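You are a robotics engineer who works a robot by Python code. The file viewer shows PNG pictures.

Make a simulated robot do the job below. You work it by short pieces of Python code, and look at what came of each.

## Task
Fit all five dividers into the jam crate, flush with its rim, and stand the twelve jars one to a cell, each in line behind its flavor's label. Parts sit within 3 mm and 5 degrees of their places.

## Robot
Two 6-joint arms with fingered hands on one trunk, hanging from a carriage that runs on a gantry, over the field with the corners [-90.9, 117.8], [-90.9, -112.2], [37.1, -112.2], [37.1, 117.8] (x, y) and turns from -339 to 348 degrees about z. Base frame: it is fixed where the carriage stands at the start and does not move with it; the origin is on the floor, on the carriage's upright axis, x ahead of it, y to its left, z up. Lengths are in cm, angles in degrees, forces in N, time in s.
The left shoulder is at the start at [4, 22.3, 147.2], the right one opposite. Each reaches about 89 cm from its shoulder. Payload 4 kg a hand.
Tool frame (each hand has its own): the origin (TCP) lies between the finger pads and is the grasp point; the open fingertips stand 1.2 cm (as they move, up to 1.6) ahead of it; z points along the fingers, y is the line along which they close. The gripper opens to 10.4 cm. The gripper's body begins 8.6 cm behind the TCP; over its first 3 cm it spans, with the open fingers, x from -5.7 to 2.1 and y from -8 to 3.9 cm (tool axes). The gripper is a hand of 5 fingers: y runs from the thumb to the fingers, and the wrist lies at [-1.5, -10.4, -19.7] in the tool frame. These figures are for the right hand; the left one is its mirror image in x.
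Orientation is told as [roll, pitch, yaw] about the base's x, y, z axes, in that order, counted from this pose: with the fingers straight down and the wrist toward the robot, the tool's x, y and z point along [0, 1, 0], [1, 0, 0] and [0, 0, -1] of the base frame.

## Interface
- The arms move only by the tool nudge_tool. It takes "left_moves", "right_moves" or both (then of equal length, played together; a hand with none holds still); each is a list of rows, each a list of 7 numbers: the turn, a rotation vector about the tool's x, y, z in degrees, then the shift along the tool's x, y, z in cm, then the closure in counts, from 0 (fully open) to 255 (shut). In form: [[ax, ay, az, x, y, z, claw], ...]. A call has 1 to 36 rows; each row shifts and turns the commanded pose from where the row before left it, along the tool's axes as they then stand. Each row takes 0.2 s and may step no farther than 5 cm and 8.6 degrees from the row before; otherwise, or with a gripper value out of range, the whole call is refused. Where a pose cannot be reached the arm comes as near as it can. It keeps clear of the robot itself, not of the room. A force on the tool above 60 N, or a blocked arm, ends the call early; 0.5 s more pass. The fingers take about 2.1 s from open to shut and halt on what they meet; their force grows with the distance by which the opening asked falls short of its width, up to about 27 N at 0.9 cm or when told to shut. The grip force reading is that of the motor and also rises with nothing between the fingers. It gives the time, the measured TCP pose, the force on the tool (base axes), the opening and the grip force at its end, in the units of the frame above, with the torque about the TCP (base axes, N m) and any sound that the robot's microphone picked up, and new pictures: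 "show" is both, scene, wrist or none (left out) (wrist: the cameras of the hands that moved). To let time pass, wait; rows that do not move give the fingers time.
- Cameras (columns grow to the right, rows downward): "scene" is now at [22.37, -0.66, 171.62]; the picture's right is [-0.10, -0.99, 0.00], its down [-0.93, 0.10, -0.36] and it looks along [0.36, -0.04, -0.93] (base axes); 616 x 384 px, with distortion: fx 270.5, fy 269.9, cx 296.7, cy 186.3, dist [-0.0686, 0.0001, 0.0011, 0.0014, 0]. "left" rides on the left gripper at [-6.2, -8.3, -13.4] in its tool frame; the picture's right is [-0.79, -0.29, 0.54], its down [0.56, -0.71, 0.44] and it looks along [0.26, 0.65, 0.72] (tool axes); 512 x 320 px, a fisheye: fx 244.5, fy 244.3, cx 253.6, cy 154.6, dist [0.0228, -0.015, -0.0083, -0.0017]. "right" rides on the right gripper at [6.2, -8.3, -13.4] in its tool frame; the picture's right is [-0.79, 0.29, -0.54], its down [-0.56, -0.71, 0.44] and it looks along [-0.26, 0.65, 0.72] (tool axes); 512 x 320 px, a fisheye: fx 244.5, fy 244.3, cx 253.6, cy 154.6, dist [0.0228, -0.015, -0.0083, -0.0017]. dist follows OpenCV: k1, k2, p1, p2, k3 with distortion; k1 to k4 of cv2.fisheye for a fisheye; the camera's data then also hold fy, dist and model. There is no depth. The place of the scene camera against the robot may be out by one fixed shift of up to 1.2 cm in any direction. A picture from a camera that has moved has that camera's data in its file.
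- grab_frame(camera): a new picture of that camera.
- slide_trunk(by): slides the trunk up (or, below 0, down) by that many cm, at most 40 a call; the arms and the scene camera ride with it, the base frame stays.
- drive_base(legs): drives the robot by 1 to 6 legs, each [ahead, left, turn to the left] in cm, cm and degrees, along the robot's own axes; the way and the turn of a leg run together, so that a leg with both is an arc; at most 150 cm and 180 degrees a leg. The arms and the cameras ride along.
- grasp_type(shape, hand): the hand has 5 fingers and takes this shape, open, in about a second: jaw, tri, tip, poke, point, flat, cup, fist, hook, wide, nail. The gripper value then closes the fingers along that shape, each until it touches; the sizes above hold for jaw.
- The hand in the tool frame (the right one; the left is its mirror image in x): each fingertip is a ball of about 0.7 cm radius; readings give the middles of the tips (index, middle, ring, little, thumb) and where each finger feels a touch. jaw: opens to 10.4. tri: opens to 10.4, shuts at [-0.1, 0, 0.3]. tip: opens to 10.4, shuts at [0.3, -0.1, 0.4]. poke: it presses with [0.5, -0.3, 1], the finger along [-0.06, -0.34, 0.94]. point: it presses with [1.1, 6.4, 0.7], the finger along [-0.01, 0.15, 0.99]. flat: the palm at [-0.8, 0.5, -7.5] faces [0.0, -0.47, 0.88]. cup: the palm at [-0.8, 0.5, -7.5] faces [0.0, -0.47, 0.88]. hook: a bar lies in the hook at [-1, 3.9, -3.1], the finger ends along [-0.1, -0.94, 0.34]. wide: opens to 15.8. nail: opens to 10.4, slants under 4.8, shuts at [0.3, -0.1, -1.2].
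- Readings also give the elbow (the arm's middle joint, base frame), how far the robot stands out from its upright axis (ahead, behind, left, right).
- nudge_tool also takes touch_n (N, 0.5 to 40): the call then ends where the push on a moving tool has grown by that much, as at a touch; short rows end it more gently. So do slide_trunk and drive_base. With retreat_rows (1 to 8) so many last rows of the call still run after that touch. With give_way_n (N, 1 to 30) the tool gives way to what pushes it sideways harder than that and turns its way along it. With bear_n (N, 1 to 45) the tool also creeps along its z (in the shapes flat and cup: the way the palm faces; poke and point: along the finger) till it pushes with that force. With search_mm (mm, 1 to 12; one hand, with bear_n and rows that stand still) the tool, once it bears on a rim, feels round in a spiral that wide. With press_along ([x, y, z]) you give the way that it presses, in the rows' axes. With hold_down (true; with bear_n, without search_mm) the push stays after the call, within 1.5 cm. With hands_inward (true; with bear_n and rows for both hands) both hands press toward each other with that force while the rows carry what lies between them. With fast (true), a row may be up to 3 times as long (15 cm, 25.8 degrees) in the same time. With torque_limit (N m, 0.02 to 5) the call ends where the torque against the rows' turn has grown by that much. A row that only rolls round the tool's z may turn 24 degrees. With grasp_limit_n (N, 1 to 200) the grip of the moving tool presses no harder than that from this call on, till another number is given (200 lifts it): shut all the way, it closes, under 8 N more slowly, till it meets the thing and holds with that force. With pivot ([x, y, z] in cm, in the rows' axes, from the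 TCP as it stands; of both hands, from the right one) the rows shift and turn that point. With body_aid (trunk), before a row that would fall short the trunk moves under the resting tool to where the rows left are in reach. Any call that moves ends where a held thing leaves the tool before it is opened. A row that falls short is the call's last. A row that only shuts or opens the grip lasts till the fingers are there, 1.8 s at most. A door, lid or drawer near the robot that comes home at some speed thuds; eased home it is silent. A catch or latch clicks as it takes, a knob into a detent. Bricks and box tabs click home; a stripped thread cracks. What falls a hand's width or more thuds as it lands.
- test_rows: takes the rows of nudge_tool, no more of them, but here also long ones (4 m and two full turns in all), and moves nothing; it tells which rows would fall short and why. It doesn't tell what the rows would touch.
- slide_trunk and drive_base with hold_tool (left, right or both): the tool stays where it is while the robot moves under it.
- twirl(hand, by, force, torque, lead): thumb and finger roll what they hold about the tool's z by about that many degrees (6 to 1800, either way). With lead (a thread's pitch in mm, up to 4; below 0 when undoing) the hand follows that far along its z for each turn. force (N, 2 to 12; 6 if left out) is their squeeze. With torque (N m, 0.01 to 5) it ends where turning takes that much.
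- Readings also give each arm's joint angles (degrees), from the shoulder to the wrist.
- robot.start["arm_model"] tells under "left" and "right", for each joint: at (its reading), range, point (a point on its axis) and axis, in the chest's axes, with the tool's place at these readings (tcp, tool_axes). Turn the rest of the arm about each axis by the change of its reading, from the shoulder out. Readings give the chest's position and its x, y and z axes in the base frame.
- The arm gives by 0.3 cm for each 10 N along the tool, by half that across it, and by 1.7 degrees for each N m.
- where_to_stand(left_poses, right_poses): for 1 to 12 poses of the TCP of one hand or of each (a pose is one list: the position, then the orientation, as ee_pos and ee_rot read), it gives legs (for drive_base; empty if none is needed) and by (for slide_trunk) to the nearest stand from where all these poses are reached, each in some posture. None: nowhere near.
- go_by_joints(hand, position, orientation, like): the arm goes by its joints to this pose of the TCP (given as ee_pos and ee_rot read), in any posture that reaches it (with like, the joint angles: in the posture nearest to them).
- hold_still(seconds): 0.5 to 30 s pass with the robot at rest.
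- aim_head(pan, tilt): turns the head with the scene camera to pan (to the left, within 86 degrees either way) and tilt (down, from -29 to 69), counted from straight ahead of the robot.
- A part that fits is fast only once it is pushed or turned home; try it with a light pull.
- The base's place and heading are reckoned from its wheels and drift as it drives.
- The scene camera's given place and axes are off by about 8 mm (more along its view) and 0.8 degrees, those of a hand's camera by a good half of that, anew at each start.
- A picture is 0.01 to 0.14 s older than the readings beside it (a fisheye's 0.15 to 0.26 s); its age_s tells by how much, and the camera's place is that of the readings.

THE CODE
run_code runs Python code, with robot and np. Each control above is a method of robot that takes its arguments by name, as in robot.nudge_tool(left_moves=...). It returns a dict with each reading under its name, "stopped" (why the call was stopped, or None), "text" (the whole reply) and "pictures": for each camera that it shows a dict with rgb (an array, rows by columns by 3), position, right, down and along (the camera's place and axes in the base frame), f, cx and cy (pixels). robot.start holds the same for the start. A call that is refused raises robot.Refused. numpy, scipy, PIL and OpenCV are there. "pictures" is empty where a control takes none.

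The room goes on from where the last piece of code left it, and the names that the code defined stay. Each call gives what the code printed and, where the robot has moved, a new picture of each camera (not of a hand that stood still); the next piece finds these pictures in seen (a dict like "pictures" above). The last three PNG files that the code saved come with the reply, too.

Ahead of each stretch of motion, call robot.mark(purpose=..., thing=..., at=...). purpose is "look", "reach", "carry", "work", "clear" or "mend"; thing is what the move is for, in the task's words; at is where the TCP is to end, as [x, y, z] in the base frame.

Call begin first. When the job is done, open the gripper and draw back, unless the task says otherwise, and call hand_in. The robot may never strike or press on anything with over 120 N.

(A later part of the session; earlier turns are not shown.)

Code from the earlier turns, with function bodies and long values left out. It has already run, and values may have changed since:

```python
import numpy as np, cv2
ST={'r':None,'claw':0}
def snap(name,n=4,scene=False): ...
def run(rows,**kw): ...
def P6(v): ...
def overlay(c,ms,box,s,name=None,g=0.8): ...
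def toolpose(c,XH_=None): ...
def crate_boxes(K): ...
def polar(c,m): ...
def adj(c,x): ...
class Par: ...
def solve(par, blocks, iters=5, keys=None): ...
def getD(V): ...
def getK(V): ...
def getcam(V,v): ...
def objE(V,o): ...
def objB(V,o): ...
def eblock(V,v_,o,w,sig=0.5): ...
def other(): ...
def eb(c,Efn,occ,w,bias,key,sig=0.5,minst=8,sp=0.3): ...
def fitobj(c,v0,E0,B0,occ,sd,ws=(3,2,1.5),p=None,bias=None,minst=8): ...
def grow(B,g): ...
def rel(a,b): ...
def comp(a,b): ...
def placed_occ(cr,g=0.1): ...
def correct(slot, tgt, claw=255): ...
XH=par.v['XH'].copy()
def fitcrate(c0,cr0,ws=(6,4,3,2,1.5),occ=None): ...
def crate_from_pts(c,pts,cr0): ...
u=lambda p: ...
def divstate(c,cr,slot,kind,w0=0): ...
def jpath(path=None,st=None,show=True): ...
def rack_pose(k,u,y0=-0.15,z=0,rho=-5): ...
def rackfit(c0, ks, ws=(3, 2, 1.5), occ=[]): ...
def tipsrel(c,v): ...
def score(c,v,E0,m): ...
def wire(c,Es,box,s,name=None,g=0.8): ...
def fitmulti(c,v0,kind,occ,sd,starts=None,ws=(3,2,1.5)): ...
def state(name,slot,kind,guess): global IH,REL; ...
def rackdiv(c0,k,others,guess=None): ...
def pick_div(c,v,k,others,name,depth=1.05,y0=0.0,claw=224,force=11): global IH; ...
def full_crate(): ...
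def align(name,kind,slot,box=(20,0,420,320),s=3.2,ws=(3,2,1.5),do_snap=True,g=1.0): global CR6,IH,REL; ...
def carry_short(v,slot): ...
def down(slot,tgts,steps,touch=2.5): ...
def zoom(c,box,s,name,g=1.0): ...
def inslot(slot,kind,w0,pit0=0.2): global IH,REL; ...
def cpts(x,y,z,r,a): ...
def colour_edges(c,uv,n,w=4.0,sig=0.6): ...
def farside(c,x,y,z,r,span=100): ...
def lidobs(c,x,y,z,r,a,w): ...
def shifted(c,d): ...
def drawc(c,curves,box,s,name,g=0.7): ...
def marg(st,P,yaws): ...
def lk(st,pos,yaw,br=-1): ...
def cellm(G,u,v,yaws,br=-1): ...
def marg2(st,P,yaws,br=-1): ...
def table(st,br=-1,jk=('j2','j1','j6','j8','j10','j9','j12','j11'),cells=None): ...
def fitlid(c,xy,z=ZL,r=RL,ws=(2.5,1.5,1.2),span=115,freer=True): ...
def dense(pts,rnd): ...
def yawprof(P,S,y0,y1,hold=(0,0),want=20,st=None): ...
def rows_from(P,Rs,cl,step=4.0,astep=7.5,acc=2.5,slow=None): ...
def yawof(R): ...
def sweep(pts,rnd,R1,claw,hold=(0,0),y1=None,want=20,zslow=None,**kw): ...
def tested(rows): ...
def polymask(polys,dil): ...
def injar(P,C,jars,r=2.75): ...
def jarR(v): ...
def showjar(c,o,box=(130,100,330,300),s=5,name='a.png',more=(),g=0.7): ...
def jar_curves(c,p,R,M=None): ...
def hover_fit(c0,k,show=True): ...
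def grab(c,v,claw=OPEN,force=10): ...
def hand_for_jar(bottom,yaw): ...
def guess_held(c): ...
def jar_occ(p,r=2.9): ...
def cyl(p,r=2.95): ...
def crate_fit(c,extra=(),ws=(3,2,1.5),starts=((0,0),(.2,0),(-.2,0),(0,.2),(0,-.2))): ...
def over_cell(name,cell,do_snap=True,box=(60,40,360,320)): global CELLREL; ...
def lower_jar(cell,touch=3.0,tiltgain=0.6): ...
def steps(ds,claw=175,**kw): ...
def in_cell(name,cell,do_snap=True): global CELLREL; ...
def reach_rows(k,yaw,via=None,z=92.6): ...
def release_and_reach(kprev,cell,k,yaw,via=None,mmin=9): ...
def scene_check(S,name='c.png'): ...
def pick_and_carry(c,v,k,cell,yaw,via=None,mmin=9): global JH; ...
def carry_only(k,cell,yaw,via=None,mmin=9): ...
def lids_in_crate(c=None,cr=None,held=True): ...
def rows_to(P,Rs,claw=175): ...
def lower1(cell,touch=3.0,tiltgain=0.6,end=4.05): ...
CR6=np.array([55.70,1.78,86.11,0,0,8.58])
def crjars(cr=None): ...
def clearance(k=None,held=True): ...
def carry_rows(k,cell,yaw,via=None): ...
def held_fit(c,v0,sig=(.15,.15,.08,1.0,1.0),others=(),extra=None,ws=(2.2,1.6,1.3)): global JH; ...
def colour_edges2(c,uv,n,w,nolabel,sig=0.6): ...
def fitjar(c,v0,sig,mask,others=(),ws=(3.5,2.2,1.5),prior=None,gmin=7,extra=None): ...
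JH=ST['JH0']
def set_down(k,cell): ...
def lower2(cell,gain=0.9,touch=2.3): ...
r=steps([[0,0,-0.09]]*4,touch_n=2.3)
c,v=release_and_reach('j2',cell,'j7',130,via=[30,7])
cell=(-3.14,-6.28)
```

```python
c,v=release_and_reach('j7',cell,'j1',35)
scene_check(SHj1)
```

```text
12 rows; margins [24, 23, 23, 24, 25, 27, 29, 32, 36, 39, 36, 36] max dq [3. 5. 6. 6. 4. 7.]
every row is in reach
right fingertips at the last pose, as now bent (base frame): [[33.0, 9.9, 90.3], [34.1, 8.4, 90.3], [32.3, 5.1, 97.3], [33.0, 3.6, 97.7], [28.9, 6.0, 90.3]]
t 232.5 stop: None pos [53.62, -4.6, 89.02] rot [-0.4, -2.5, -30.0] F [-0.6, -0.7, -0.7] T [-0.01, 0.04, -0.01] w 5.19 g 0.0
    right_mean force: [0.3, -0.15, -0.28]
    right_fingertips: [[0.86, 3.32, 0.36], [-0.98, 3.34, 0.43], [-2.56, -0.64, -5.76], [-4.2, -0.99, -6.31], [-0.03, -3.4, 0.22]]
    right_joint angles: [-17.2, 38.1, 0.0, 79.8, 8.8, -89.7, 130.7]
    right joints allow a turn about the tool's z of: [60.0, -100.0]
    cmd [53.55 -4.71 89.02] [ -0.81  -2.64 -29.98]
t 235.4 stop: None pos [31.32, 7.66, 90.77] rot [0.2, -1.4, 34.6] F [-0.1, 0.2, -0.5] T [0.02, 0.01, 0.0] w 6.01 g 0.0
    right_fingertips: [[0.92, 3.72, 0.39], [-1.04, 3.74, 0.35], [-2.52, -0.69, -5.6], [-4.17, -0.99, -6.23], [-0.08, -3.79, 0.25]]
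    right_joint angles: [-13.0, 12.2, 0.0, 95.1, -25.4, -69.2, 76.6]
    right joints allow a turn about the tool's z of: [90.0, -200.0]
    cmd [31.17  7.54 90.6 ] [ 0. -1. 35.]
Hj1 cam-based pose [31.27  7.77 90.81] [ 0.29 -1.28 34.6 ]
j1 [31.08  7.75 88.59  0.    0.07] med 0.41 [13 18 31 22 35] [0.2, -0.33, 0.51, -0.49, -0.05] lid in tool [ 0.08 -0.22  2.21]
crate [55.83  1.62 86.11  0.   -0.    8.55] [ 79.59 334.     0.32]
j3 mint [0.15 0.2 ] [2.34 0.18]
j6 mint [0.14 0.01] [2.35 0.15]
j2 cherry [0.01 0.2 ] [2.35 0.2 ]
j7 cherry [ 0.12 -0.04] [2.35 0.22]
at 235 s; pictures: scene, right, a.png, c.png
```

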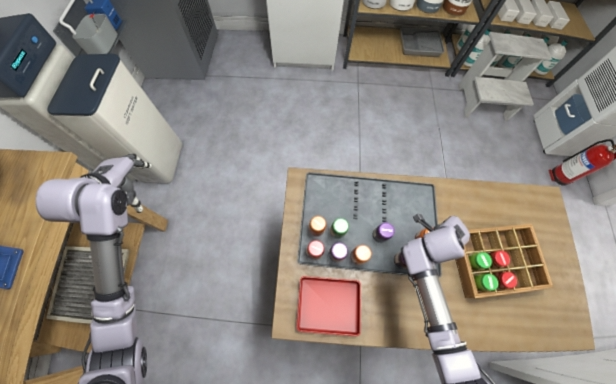

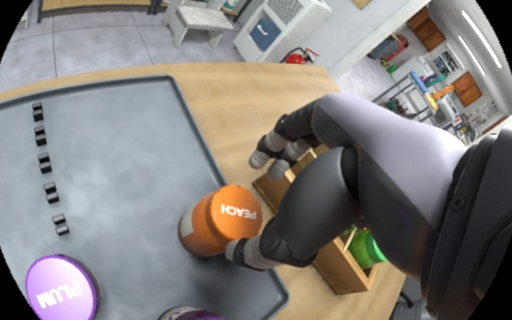

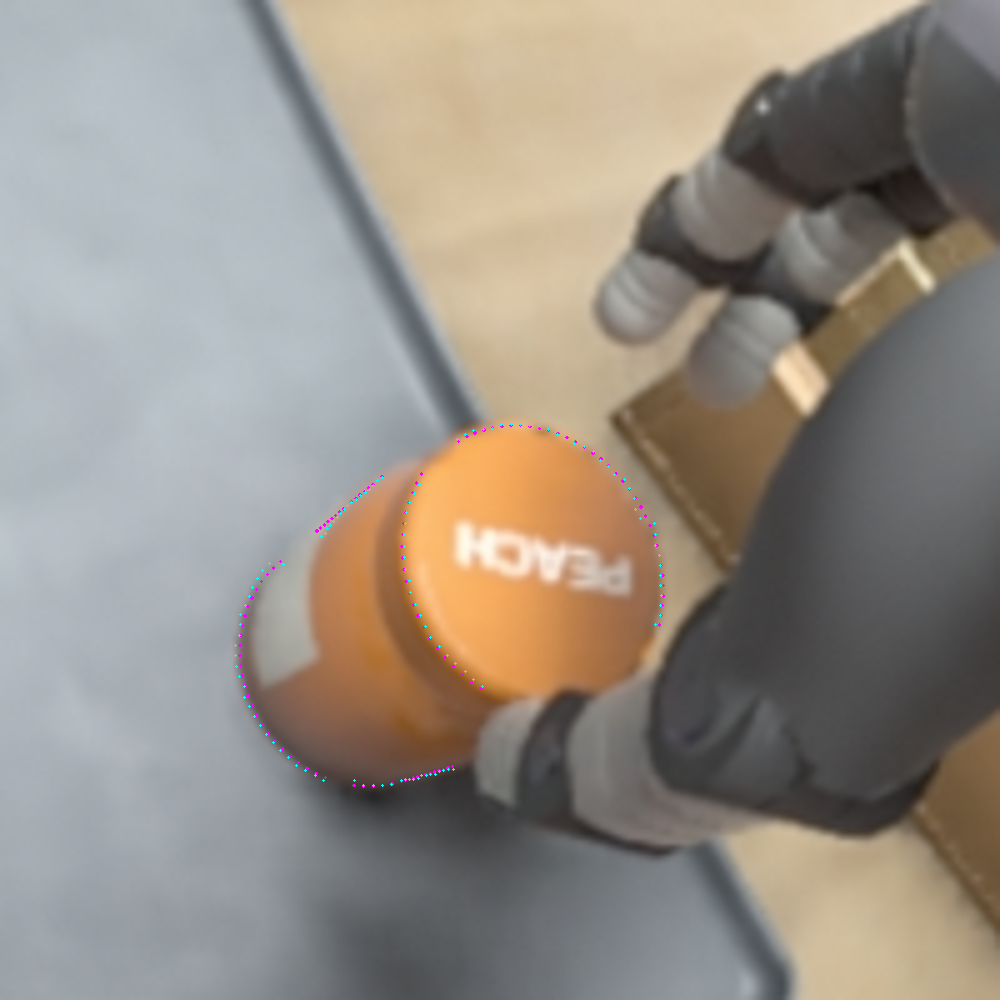

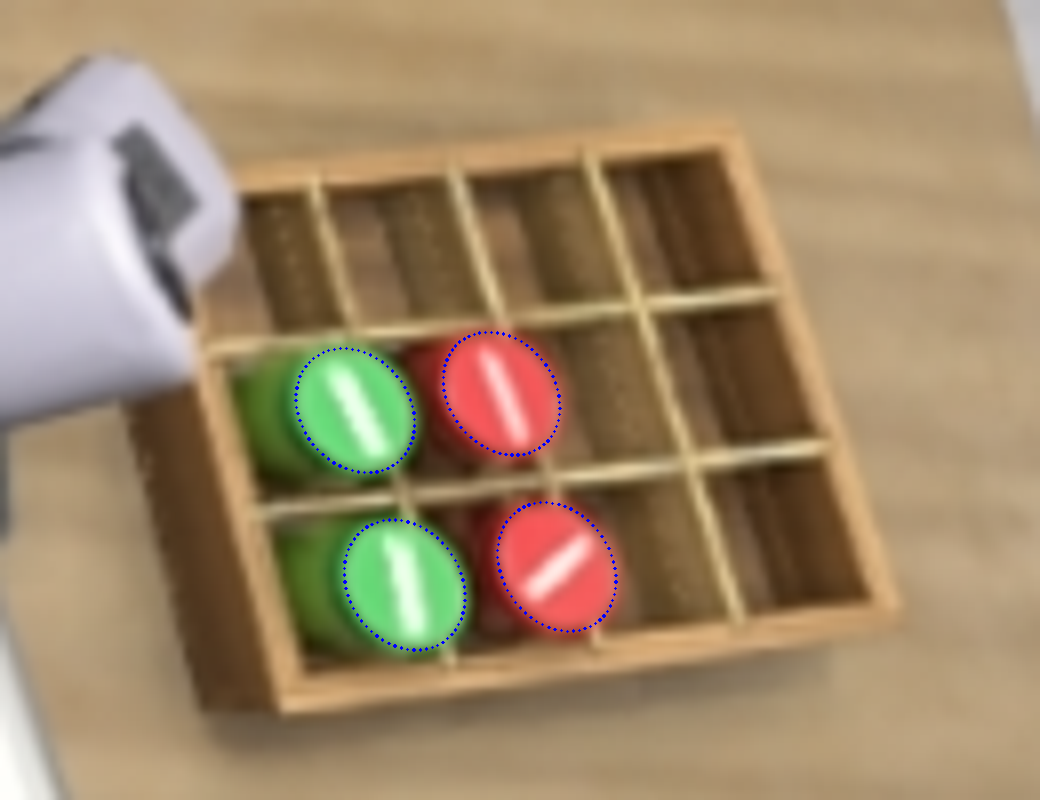

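```python
cell=(3.14,0)
pick_and_carry(c,v,'j1',cell,-25); lids_in_crate()
```

```text
4 [-0.26  0.   -2.5 ]
t 236.7 stop: None pos [30.85, 7.85, 88.26] rot [0.4, -1.2, 35.1] F [-0.6, -0.2, 0.2] T [0.02, 0.02, -0.01] w 6.01 g 0.1
    right_fingertips: [[0.92, 3.72, 0.39], [-1.04, 3.74, 0.35], [-2.52, -0.69, -5.6], [-4.17, -0.99, -6.23], [-0.08, -3.79, 0.25]]
    right_joint angles: [-12.3, 11.0, 0.0, 89.8, -27.3, -64.7, 78.2]
    right joints allow a turn about the tool's z of: [110.0, -220.0]
    cmd [30.91  7.54 88.1 ] [ 0. -1. 35.]
t 238.2 stop: None pos [30.85, 7.85, 88.25] rot [0.4, -1.2, 35.1] F [0.2, 0.8, -0.2] T [-0.05, 0.04, 0.0] w 4.25 g 9.9
    right_mean force: [0.09, 0.11, 0.24]
    right_fingertips: [[0.85, 2.8, 0.39], [-1.02, 2.76, 0.38], [-2.75, -0.64, -6.4], [-4.16, -0.93, -6.81], [0.01, -2.82, 0.3]]
    right_touch: [[0.65, 2.33, 0.35], [-0.86, 2.3, 0.38], -, -, [0.05, -2.25, 0.35]]
    right_joint angles: [-12.3, 11.0, 0.0, 89.7, -27.3, -64.7, 78.2]
    right joints allow a turn about the tool's z of: [110.0, -220.0]
    cmd [30.91  7.54 88.1 ] [ 0. -1. 35.]
Gj1 cam-based pose [31.    7.62 88.16] [ 0.25 -1.18 35.09]
held [31.    7.61 88.58  0.1   0.33] sd [0.05 0.02 0.07 0.2  0.19] med 0.28 [ 8 23 32 19 25] [-0.11, -0.11, 0.21, -0.26, -0.12] | in tool [-0.01  0.01 -0.42] axis [-0.   1.4] bottom [-0.01 -0.19  7.57]
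16 rows; margins [34, 35, 36, 32, 26, 22, 21, 20, 20, 20, 21, 22, 23, 24, 26, 27] max dq [3. 7. 5. 7. 6. 8.]
least clearance to other jars 0.86
every row is in reach
right fingertips at the last pose, as now bent (base frame): [[61.7, 1.8, 94.0], [60.9, 0.2, 94.0], [56.9, 0.1, 100.6], [56.1, -1.2, 101.1], [56.3, 3.4, 94.0]]
t 242.1 stop: None pos [58.74, 2.16, 94.11] rot [0.5, -1.2, -25.0] F [0.1, -0.5, -3.3] T [-0.02, -0.01, 0.04] w 4.18 g 10.4
    right_fingertips: [[0.85, 2.8, 0.39], [-1.02, 2.76, 0.38], [-2.66, -0.45, -6.54], [-4.3, -0.71, -7.02], [0.01, -2.82, 0.3]]
    right_touch: [[0.69, 2.46, 0.34], [-0.94, 2.31, 0.37], -, -, [0.1, -2.35, 0.34]]
    right_joint angles: [-9.1, 45.4, 0.0, 73.9, 13.7, -87.3, 120.6]
    right joints allow a turn about the tool's z of: [60.0, -100.0]
    cmd [58.81  2.18 94.39] [ -0.01  -1.39 -25.  ]
Oj1 cam-based pose [58.9   2.01 94.15] [  0.51  -1.21 -25.02]
held [58.89  2.03 94.54  1.67 -0.04] sd [0.04 0.04 0.06 0.27 0.35] med 0.37 [ 9 26 24 20 26] [0.37, 0.4, -0.08, -0.26, -0.43] | in tool [ 0.02 -0.   -0.39] axis [-1.   1.9] bottom [ 0.16 -0.27  7.61]
crate [55.75  1.7  86.    0.24 -0.44  8.59] [ 84.31 621.     0.32]
foot to cell [0.06 0.08 0.52] lid [ 0.09 -0.11  8.52]
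   j2 cherry [-0.06  0.09 -0.01] med 0.41 [27 36] [-0.6, -0.25]
   j7 cherry [ 0.1  -0.15 -0.  ] med 0.35 [21 27] [-0.2, -0.25]
at 242 s; pictures: scene, right, a.png, b.png
```

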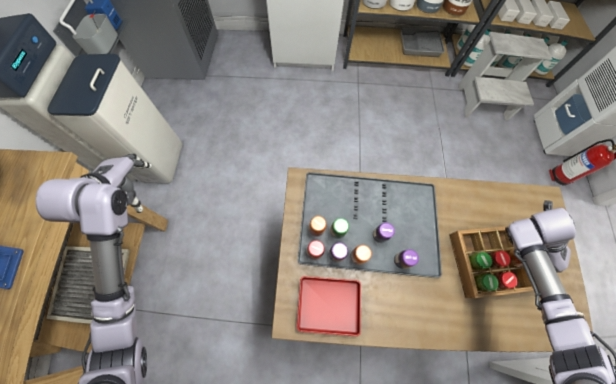

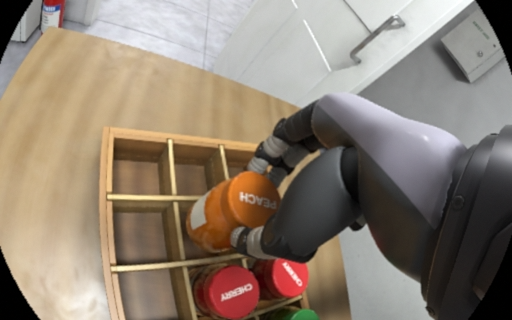

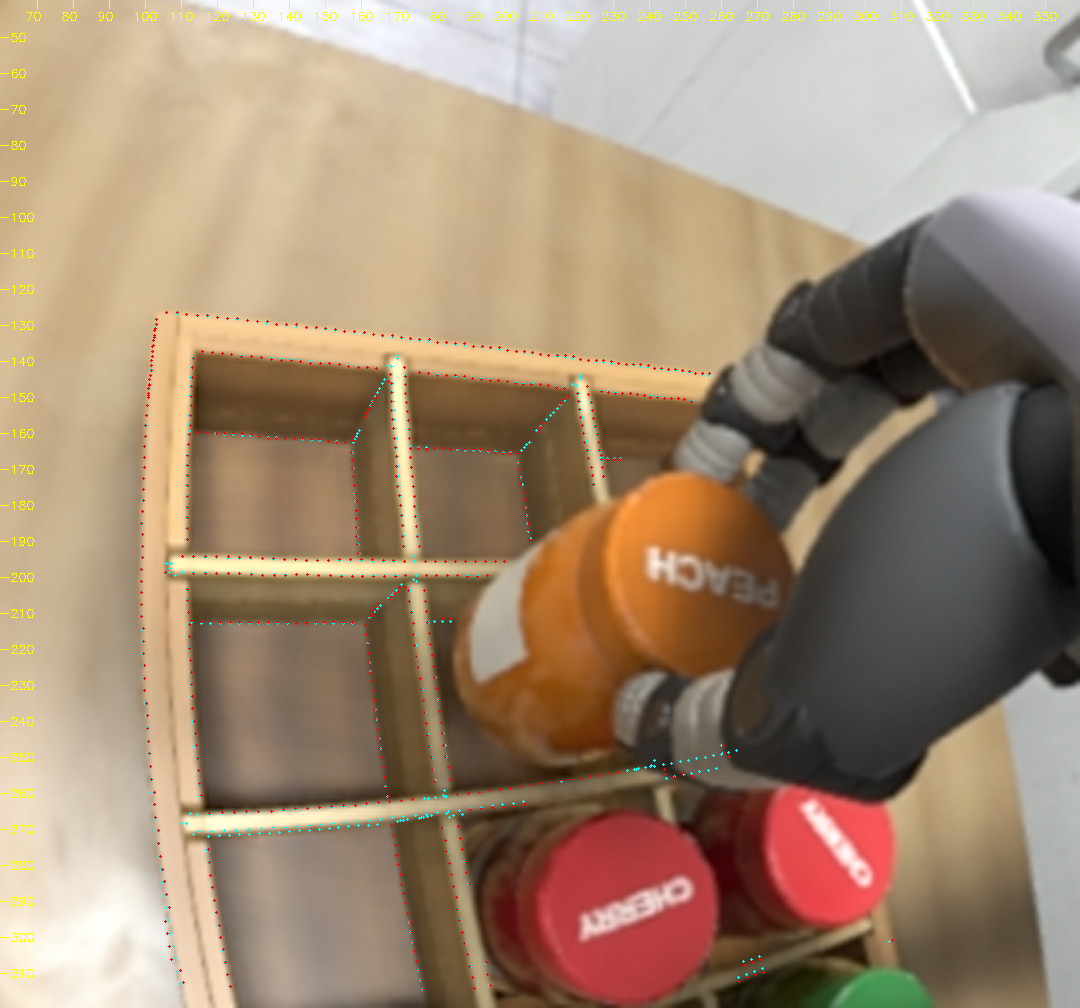

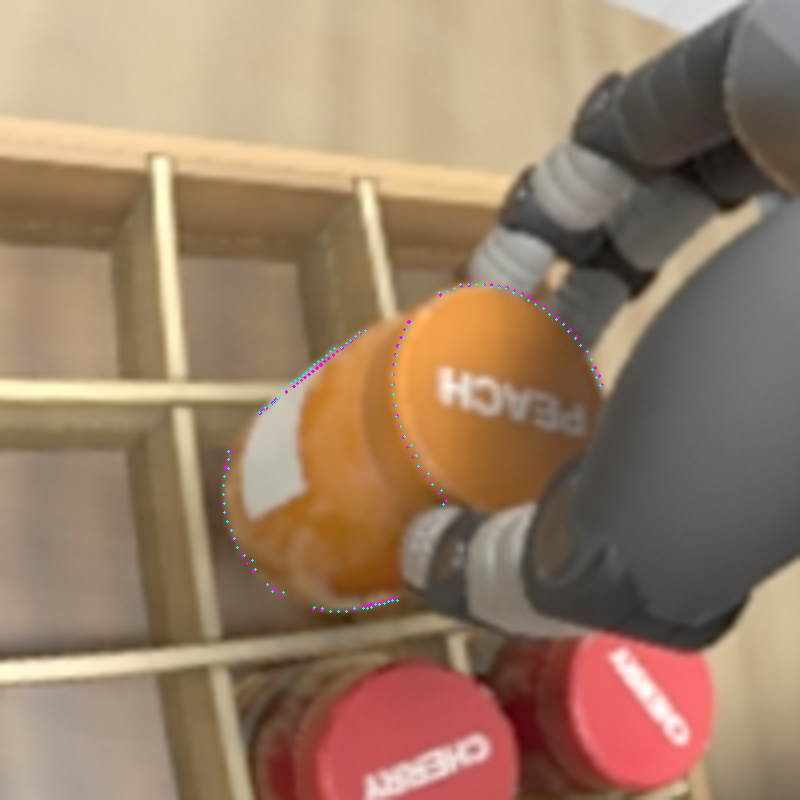

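```python
set_down('j1',cell)
```

```text
t 244.8 stop: None pos [58.66, 2.33, 89.9] rot [-0.3, -1.5, -24.9] F [0.1, 0.7, -2.2] T [-0.03, -0.04, 0.01] w 4.18 g 10.2
    right_fingertips: [[0.85, 2.8, 0.39], [-1.02, 2.76, 0.38], [-2.66, -0.45, -6.54], [-4.3, -0.71, -7.02], [-0.14, -2.92, 0.33]]
    right_touch: [[0.65, 2.29, 0.41], [-0.86, 2.29, 0.45], -, -, [0.05, -2.34, 0.26]]
    right_joint angles: [-2.1, 39.0, 0.0, 61.3, 6.2, -81.1, 116.9]
    right joints allow a turn about the tool's z of: [40.0, -90.0]
    cmd [58.72  2.22 89.82] [ -0.67  -1.94 -24.98]
Ij1 cam-based pose [58.85  2.37 89.98] [ -0.25  -1.56 -24.87]
lid in tool [ 0.01 -0.03 -0.38] 0.33 [ 0 10  0 17 25] crate [55.86  1.91 86.07  0.3  -0.54  8.76] [ 92.59 587.     0.28]
foot to cell [-0.16  0.13 -3.74] lid [-0.11  0.05  4.26]
t 246.1 stop: stopped in row 4 (right hand): the force on the tool changed by as much as was asked; the commanded pose now lies on the row's line, as far along as the tool got pos [58.84, 2.16, 88.89] rot [-0.3, -1.7, -24.9] F [-0.4, -0.8, -1.2] T [-0.03, 0.01, 0.02] w 4.19 g 10.5
    right_fingertips: [[0.85, 2.8, 0.39], [-1.02, 2.76, 0.38], [-2.66, -0.45, -6.54], [-4.3, -0.71, -7.02], [-0.14, -2.92, 0.33]]
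    right_touch: [[0.71, 2.19, 0.44], [-0.91, 2.32, 0.34], -, -, [0.05, -2.23, 0.27]]
    right_joint angles: [-0.6, 38.0, 0.0, 58.0, 5.0, -78.9, 116.4]
    right joints allow a turn about the tool's z of: [30.0, -90.0]
    stopped in row 4 (right hand): the force on the tool changed by as much as was asked; the commanded pose now lies on the row's line, as far along as the tool got
    cmd [58.85  2.17 88.89] [ -0.67  -1.94 -24.98]
Fj1 cam-based pose [58.94  2.3  88.86] [ -0.21  -1.55 -25.  ]
lid in tool [-0.   -0.02 -0.38] 0.28 [ 0  4  0 18 26] crate [55.74  1.86 85.96  0.29 -0.43  8.61] [ 68.5  557.     0.29]
foot to cell [ 0.05  0.07 -4.74] lid [ 0.08 -0.01  3.26]
   j2 cherry [-0.08  0.09 -0.01] med 0.34 [21 24] [-0.51, -0.11]
   j7 cherry [ 0.06 -0.19 -0.01] med 0.26 [19 36] [-0.35, -0.18]
at 246 s; pictures: scene, right, a.png
```

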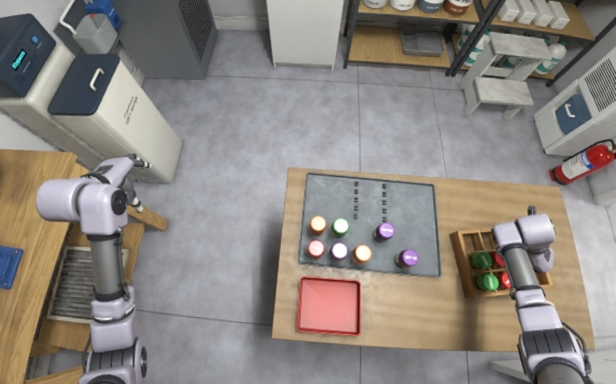

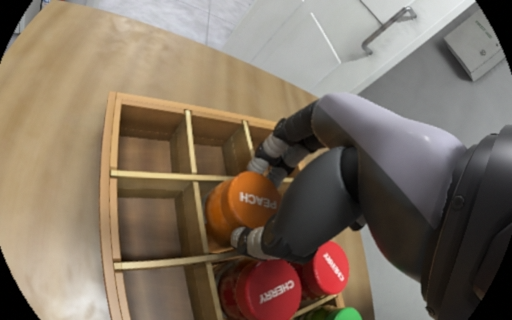

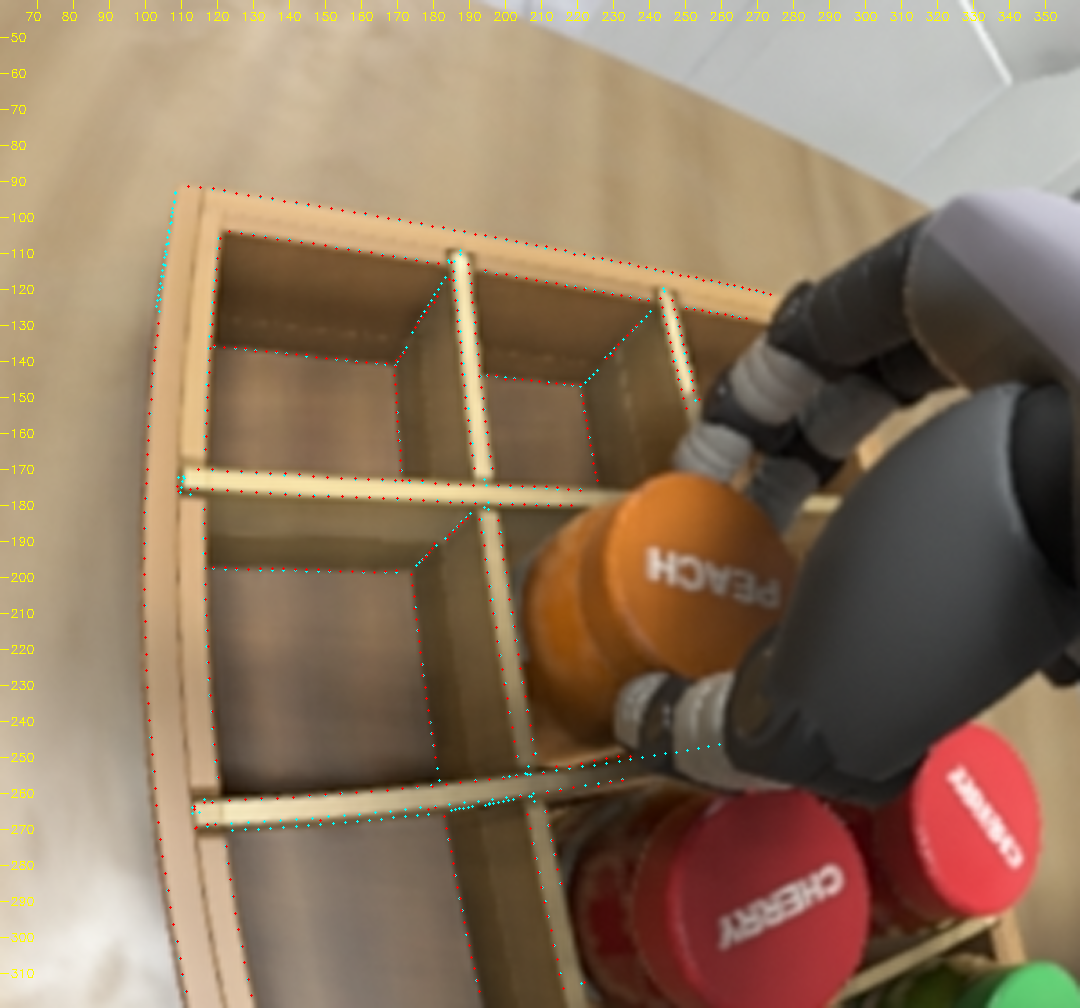

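```python
c,v=release_and_reach('j1',cell,'j8',140,via=[30,6])
scene_check(SHj8)
```

```text
25 rows; margins [35, 33, 33, 34, 36, 37, 40, 42, 43, 42, 41, 39, 38, 36, 35, 33, 31, 29, 28, 27, 26, 26, 23, 21, 22] max dq [ 5.  3.  8.  5.  4. 10.]
every row is in reach
right fingertips at the last pose, as now bent (base frame): [[6.8, 1.7, 90.3], [7.9, 3.1, 90.3], [11.6, 2.2, 97.2], [12.8, 3.3, 97.6], [11.7, -1.2, 90.3]]
t 247.8 stop: None pos [58.84, 2.16, 88.89] rot [-0.2, -1.7, -24.9] F [-0.4, 0.5, -0.5] T [-0.01, 0.02, 0.03] w 5.15 g 0.2
    right_mean force: [0.03, 0.14, -0.19]
    right_fingertips: [[0.74, 3.37, 0.46], [-1.0, 3.34, 0.46], [-2.64, -0.74, -5.56], [-4.19, -0.88, -6.17], [-0.1, -3.46, 0.27]]
    right_joint angles: [-0.7, 38.0, 0.0, 58.0, 4.9, -78.9, 116.5]
    right joints allow a turn about the tool's z of: [30.0, -90.0]
    cmd [58.85  2.17 88.89] [ -0.67  -1.94 -24.98]
t 253.3 stop: None pos [9.45, 0.65, 90.82] rot [-0.4, -1.6, 139.9] F [0.1, 1.0, -0.2] T [-0.02, -0.03, -0.02] w 5.85 g 0.0
    right_fingertips: [[0.88, 3.69, 0.36], [-1.02, 3.64, 0.5], [-2.63, -0.7, -5.5], [-4.23, -1.01, -6.17], [0.07, -3.83, 0.29]]
    right_joint angles: [-21.7, 3.1, 0.0, 115.2, 28.1, -63.5, -43.6]
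    right joints allow a turn about the tool's z of: [30.0, -80.0]
    cmd [ 9.41  0.37 90.6 ] [  0.  -1. 140.]
Hj8 cam-based pose [ 9.62  0.5  90.89] [ -0.37  -1.56 139.84]
j8 [ 9.36  0.33 88.59 -0.01  0.02] med 0.28 [16 28 18 12 40] [-0.23, 0.3, 0.21, -0.66, -0.03] lid in tool [0.31 0.03 2.3 ]
crate [55.83  1.63 86.11  0.    0.    8.46] [ 43.55 333.     0.28]
j3 mint [0.14 0.23] [2.35 0.14]
j6 mint [0.15 0.02] [2.35 0.11]
j2 cherry [-0.03  0.16] [2.34 0.25]
j7 cherry [ 0.12 -0.03] [2.35 0.23]
j1 peach [ 0.16 -0.13] [2.35 0.24]
at 253 s; pictures: scene, right, a.png, c.png
```

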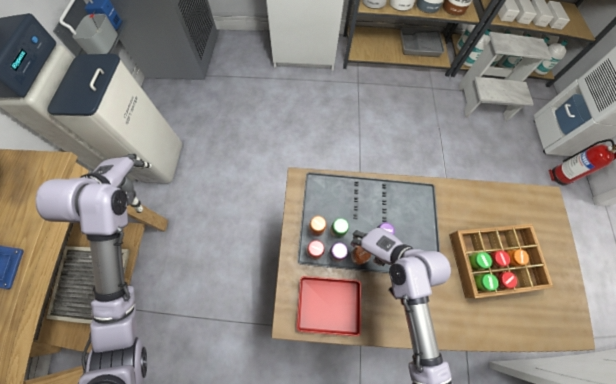

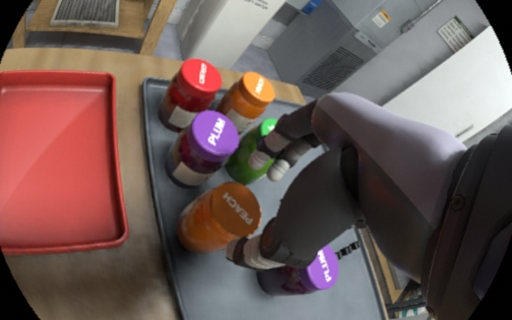

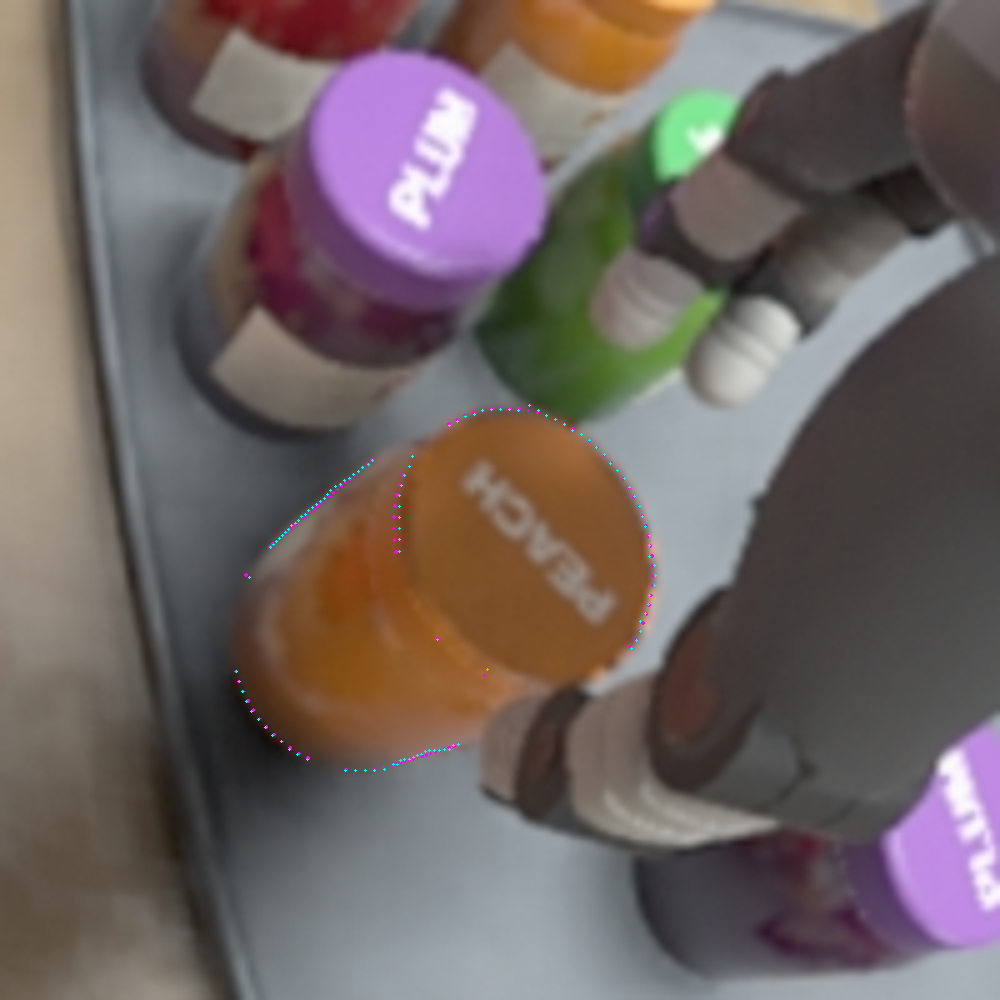

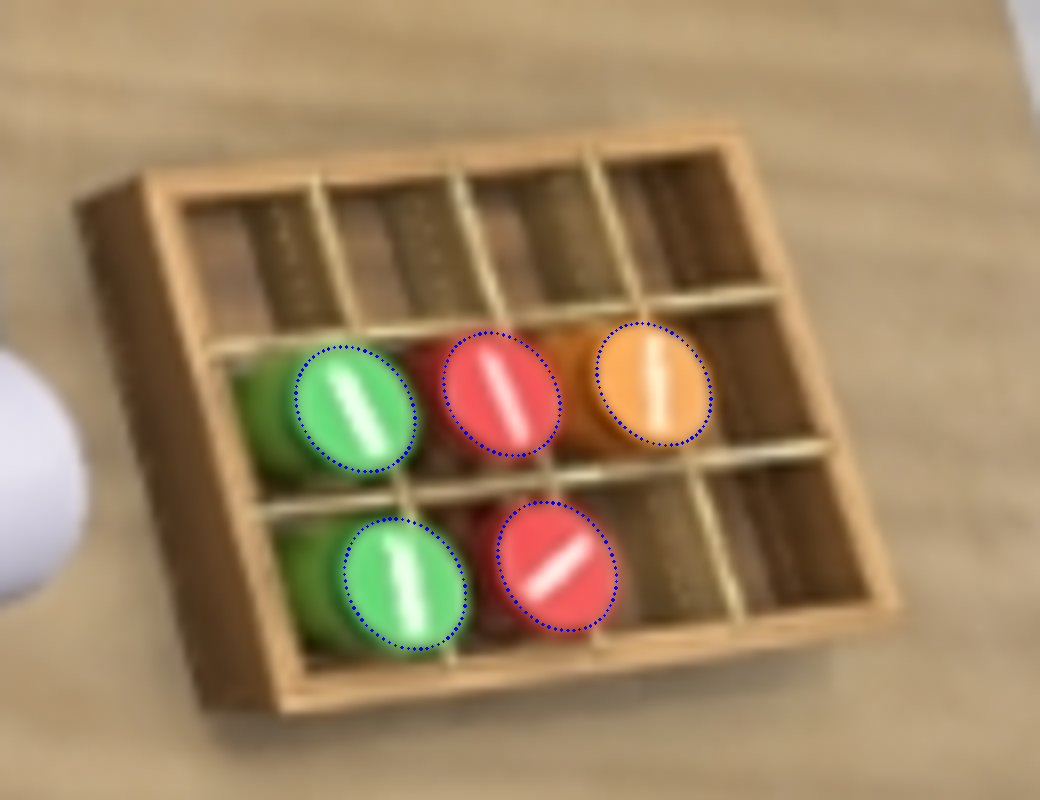

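```python
TB=np.radians([-0.7,0.8,0])
def over_cell(name,cell,do_snap=True,box=(60,40,360,320)):
    global CELLREL,JH
    c0=snap(name) if do_snap else globals()[name]; c=adj(c0,XH); v,o=held_fit(c,guess_held(c),others=crjars()); pt,Rt=toolpose(c)
    a=0.5*(JH[1]-TB)+0.5*ST['JH0'][1]; JH=(JH[0],a/np.linalg.norm(a)); ax=Rt@JH[1]
    cr,m,q=crate_fit(c,[cyl(v[:3])]); p,R=P6(cr)
    b=(v[:3]-8*ax-p)@R-[cell[0],cell[1],0]; t=(v[:3]-p)@R-[cell[0],cell[1],0]
    print('crate',cr.round(2),np.round(q,2)); print('foot to cell',b.round(2),'lid',t.round(2),'axis used',np.degrees(JH[1][:2]).round(1)); ST['c']=c; ST['crv']=cr; ST['jv']=v
    overlay(c,[m],box,3.6,'a.png',g=0.9); showjar(c,o,name='b.png',s=4); CELLREL=(b,t); return b,t
cell=(3.14,-6.28)
pick_and_carry(c,v,'j8',cell,-35,via=[37,5]); lids_in_crate()
```

```text
4 [-0.27 -0.24 -2.58]
t 254.5 stop: None pos [9.28, 0.39, 88.09] rot [-0.4, -1.7, 139.7] F [-0.4, 0.2, -0.2] T [-0.01, -0.02, -0.01] w 5.85 g 0.0
    right_fingertips: [[0.88, 3.69, 0.36], [-1.02, 3.64, 0.5], [-2.63, -0.7, -5.5], [-4.23, -1.01, -6.17], [0.07, -3.83, 0.29]]
    right_joint angles: [-21.3, 2.2, 0.0, 110.0, 28.7, -59.5, -46.4]
    right joints allow a turn about the tool's z of: [30.0, -90.0]
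    cmd [ 9.14  0.13 88.02] [  0.  -1. 140.]
t 256.0 stop: None pos [9.25, 0.4, 88.12] rot [-0.4, -1.7, 139.7] F [-1.3, 0.7, -0.6] T [-0.02, -0.02, 0.01] w 4.05 g 10.0
    right_mean force: [-0.2, 0.14, 0.04]
    right_fingertips: [[0.77, 2.72, 0.36], [-1.05, 2.84, 0.33], [-2.64, -0.74, -6.21], [-4.18, -0.94, -6.63], [0.04, -2.92, 0.27]]
    right_touch: [[0.73, 2.23, 0.43], [-0.85, 2.24, 0.43], -, -, [-0.06, -2.28, 0.33]]
    right_joint angles: [-21.3, 2.2, 0.0, 110.0, 28.7, -59.5, -46.4]
    right joints allow a turn about the tool's z of: [30.0, -90.0]
    cmd [ 9.14  0.13 88.02] [  0.  -1. 140.]
Gj8 cam-based pose [ 9.23  0.2  88.22] [ -0.24  -1.74 139.82]
held [ 9.3   0.29 88.65 -0.1   0.09] sd [0.04 0.07 0.08 0.23 0.22] med 0.39 [ 8 25 22 15 25] [-0.04, 0.29, 0.39, -0.63, -0.07] | in tool [-0.12  0.02 -0.43] axis [-0.4  1.7] bottom [-0.07 -0.22  7.57]
31 rows; margins [21, 20, 19, 16, 15, 14, 14, 14, 15, 16, 18, 19, 21, 22, 24, 26, 27, 29, 26, 24, 21, 20, 18, 17, 16, 16, 14, 14, 18, 22, 23] max dq [ 3.  5.  5.  7.  4. 10.]
least clearance to other jars 0.92
every row is in reach
right fingertips at the last pose, as now bent (base frame): [[62.5, -4.7, 94.0], [61.5, -6.3, 94.0], [57.6, -5.5, 100.5], [56.5, -6.6, 101.0], [57.4, -2.2, 93.9]]
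t 262.8 stop: None pos [59.73, -3.81, 94.29] rot [-0.1, -1.2, -34.8] F [-1.0, -0.6, -1.6] T [-0.03, 0.02, -0.02] w 3.97 g 10.5
    right_fingertips: [[0.77, 2.72, 0.36], [-1.05, 2.84, 0.33], [-2.73, -0.42, -6.5], [-4.34, -0.67, -7.08], [-0.13, -2.83, 0.32]]
    right_touch: [[0.61, 2.23, 0.38], [-0.9, 2.26, 0.4], -, -, [-0.25, -2.26, 0.41]]
    right_joint angles: [-20.6, 51.7, 0.0, 80.7, 25.4, -89.3, 134.3]
    right joints allow a turn about the tool's z of: [70.0, -80.0]
    cmd [59.8  -3.94 94.38] [ -0.37  -1.73 -34.99]
Oj8 cam-based pose [59.88 -3.92 94.31] [ -0.04  -1.2  -34.77]
held [59.72 -3.96 94.74  1.31 -0.44] sd [0.04 0.07 0.06 0.57 0.38] med 0.3 [11 28 29  4 25] [-0.2, 0.51, -0.11, -1.49, -0.05] | in tool [-0.12 -0.1  -0.43] axis [-1.4  1.6] bottom [ 0.07 -0.32  7.56]
crate [55.87  1.73 86.09 -0.01 -0.46  8.63] [118.53 711.     0.35]
foot to cell [-0.14  0.13  0.62] lid [-0.11  0.08  8.62] axis used [-0.5  1.3]
   j7 cherry [-0.   -0.14 -0.01] med 0.43 [29 37] [-0.43, -0.31]
   j1 peach [ 0.19 -0.17 -0.01] med 0.51 [29 43] [-0.23, -0.13]
at 263 s; pictures: scene, right, a.png, b.png
```

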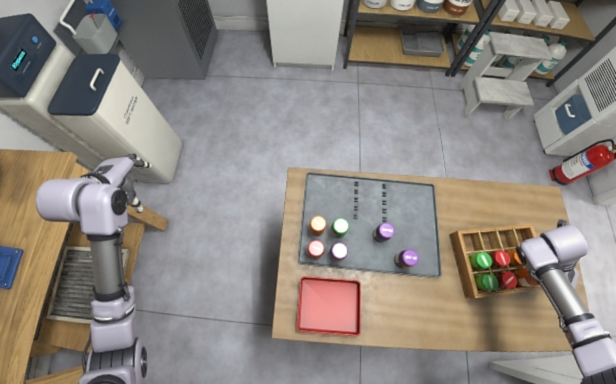

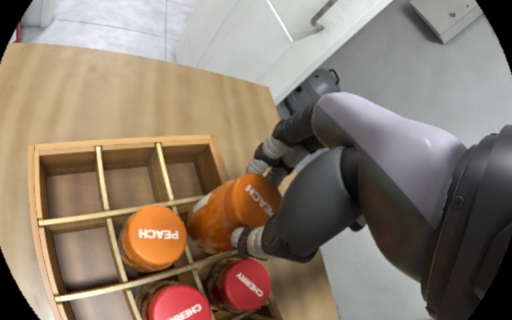

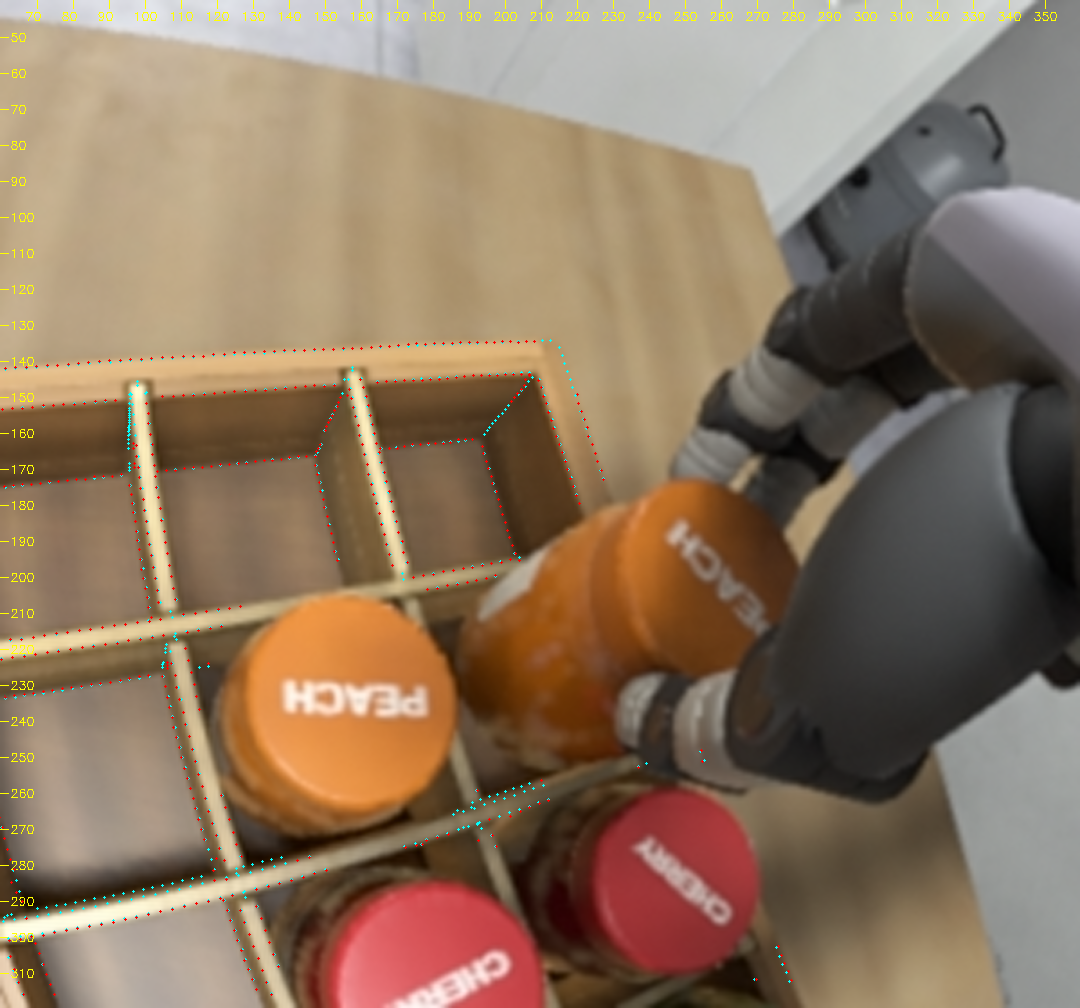

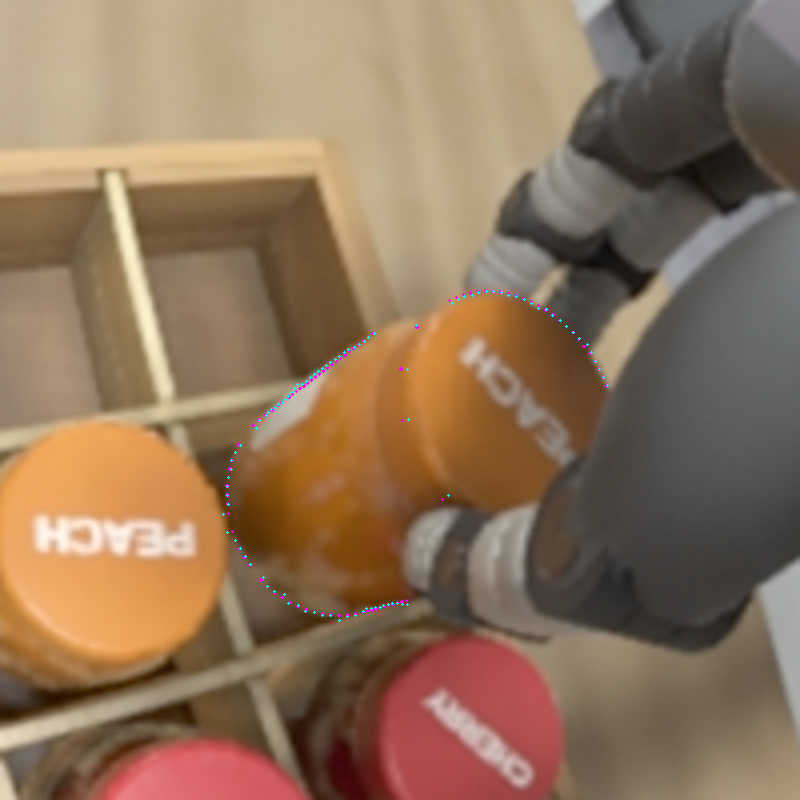

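```python
set_down('j8',cell)
```

```text
t 265.4 stop: None pos [59.87, -3.72, 89.66] rot [-0.4, -1.6, -34.8] F [-0.5, -0.2, -2.2] T [0.01, -0.03, 0.01] w 3.98 g 10.2
    right_fingertips: [[0.77, 2.72, 0.36], [-1.05, 2.84, 0.33], [-2.73, -0.42, -6.5], [-4.34, -0.67, -7.08], [0.04, -2.83, 0.29]]
    right_touch: [[0.74, 2.21, 0.28], [-0.95, 2.29, 0.52], -, -, [-0.15, -2.27, 0.28]]
    right_joint angles: [-12.1, 43.4, 0.0, 67.9, 15.9, -84.5, 128.0]
    right joints allow a turn about the tool's z of: [50.0, -160.0]
    cmd [59.94 -4.01 89.71] [ -0.47  -1.97 -34.99]
Ij8 cam-based pose [59.88 -3.67 89.81] [ -0.36  -1.47 -34.74]
lid in tool [-0.23 -0.03 -0.42] 0.58 [ 0  8  0 19 23] crate [55.65  2.02 86.    0.19 -0.4   8.74] [146.27 724.     0.42]
foot to cell [ 0.   -0.12 -3.77] lid [ 0.02 -0.11  4.23]
t 266.7 stop: stopped in row 4 (right hand): the force on the tool changed by as much as was asked; the commanded pose now lies on the row's line, as far along as the tool got pos [59.92, -3.69, 88.86] rot [-0.4, -1.6, -34.8] F [0.3, 0.3, -2.4] T [-0.02, 0.01, -0.02] w 3.99 g 10.2
    right_fingertips: [[0.77, 2.72, 0.36], [-1.05, 2.84, 0.33], [-2.73, -0.42, -6.5], [-4.34, -0.67, -7.08], [0.0, -2.85, 0.29]]
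    right_touch: [[0.72, 2.2, 0.38], [-0.93, 2.31, 0.38], -, -, [-0.05, -2.32, 0.34]]
    right_joint angles: [-10.4, 42.1, 0.0, 65.1, 14.4, -83.2, 127.1]
    right joints allow a turn about the tool's z of: [40.0, -100.0]
    stopped in row 4 (right hand): the force on the tool changed by as much as was asked; the commanded pose now lies on the row's line, as far along as the tool got
    cmd [59.91 -3.92 88.86] [ -0.47  -1.97 -34.99]
Fj8 cam-based pose [59.98 -3.85 88.79] [ -0.36  -1.48 -34.76]
lid in tool [-0.21 -0.04 -0.42] 0.43 [ 0  4  0 19 24] crate [55.75  1.69 86.    0.13 -0.34  8.65] [151.9  733.     0.47]
foot to cell [ 0.04  0.06 -4.81] lid [0.06 0.06 3.19]
   j7 cherry [ 0.05 -0.11 -0.01] med 0.32 [16 31] [-0.45, -0.2]
   j1 peach [ 0.17 -0.12 -0.  ] med 0.37 [24 45] [-0.24, 0.13]
at 267 s; pictures: scene, right, a.png
```

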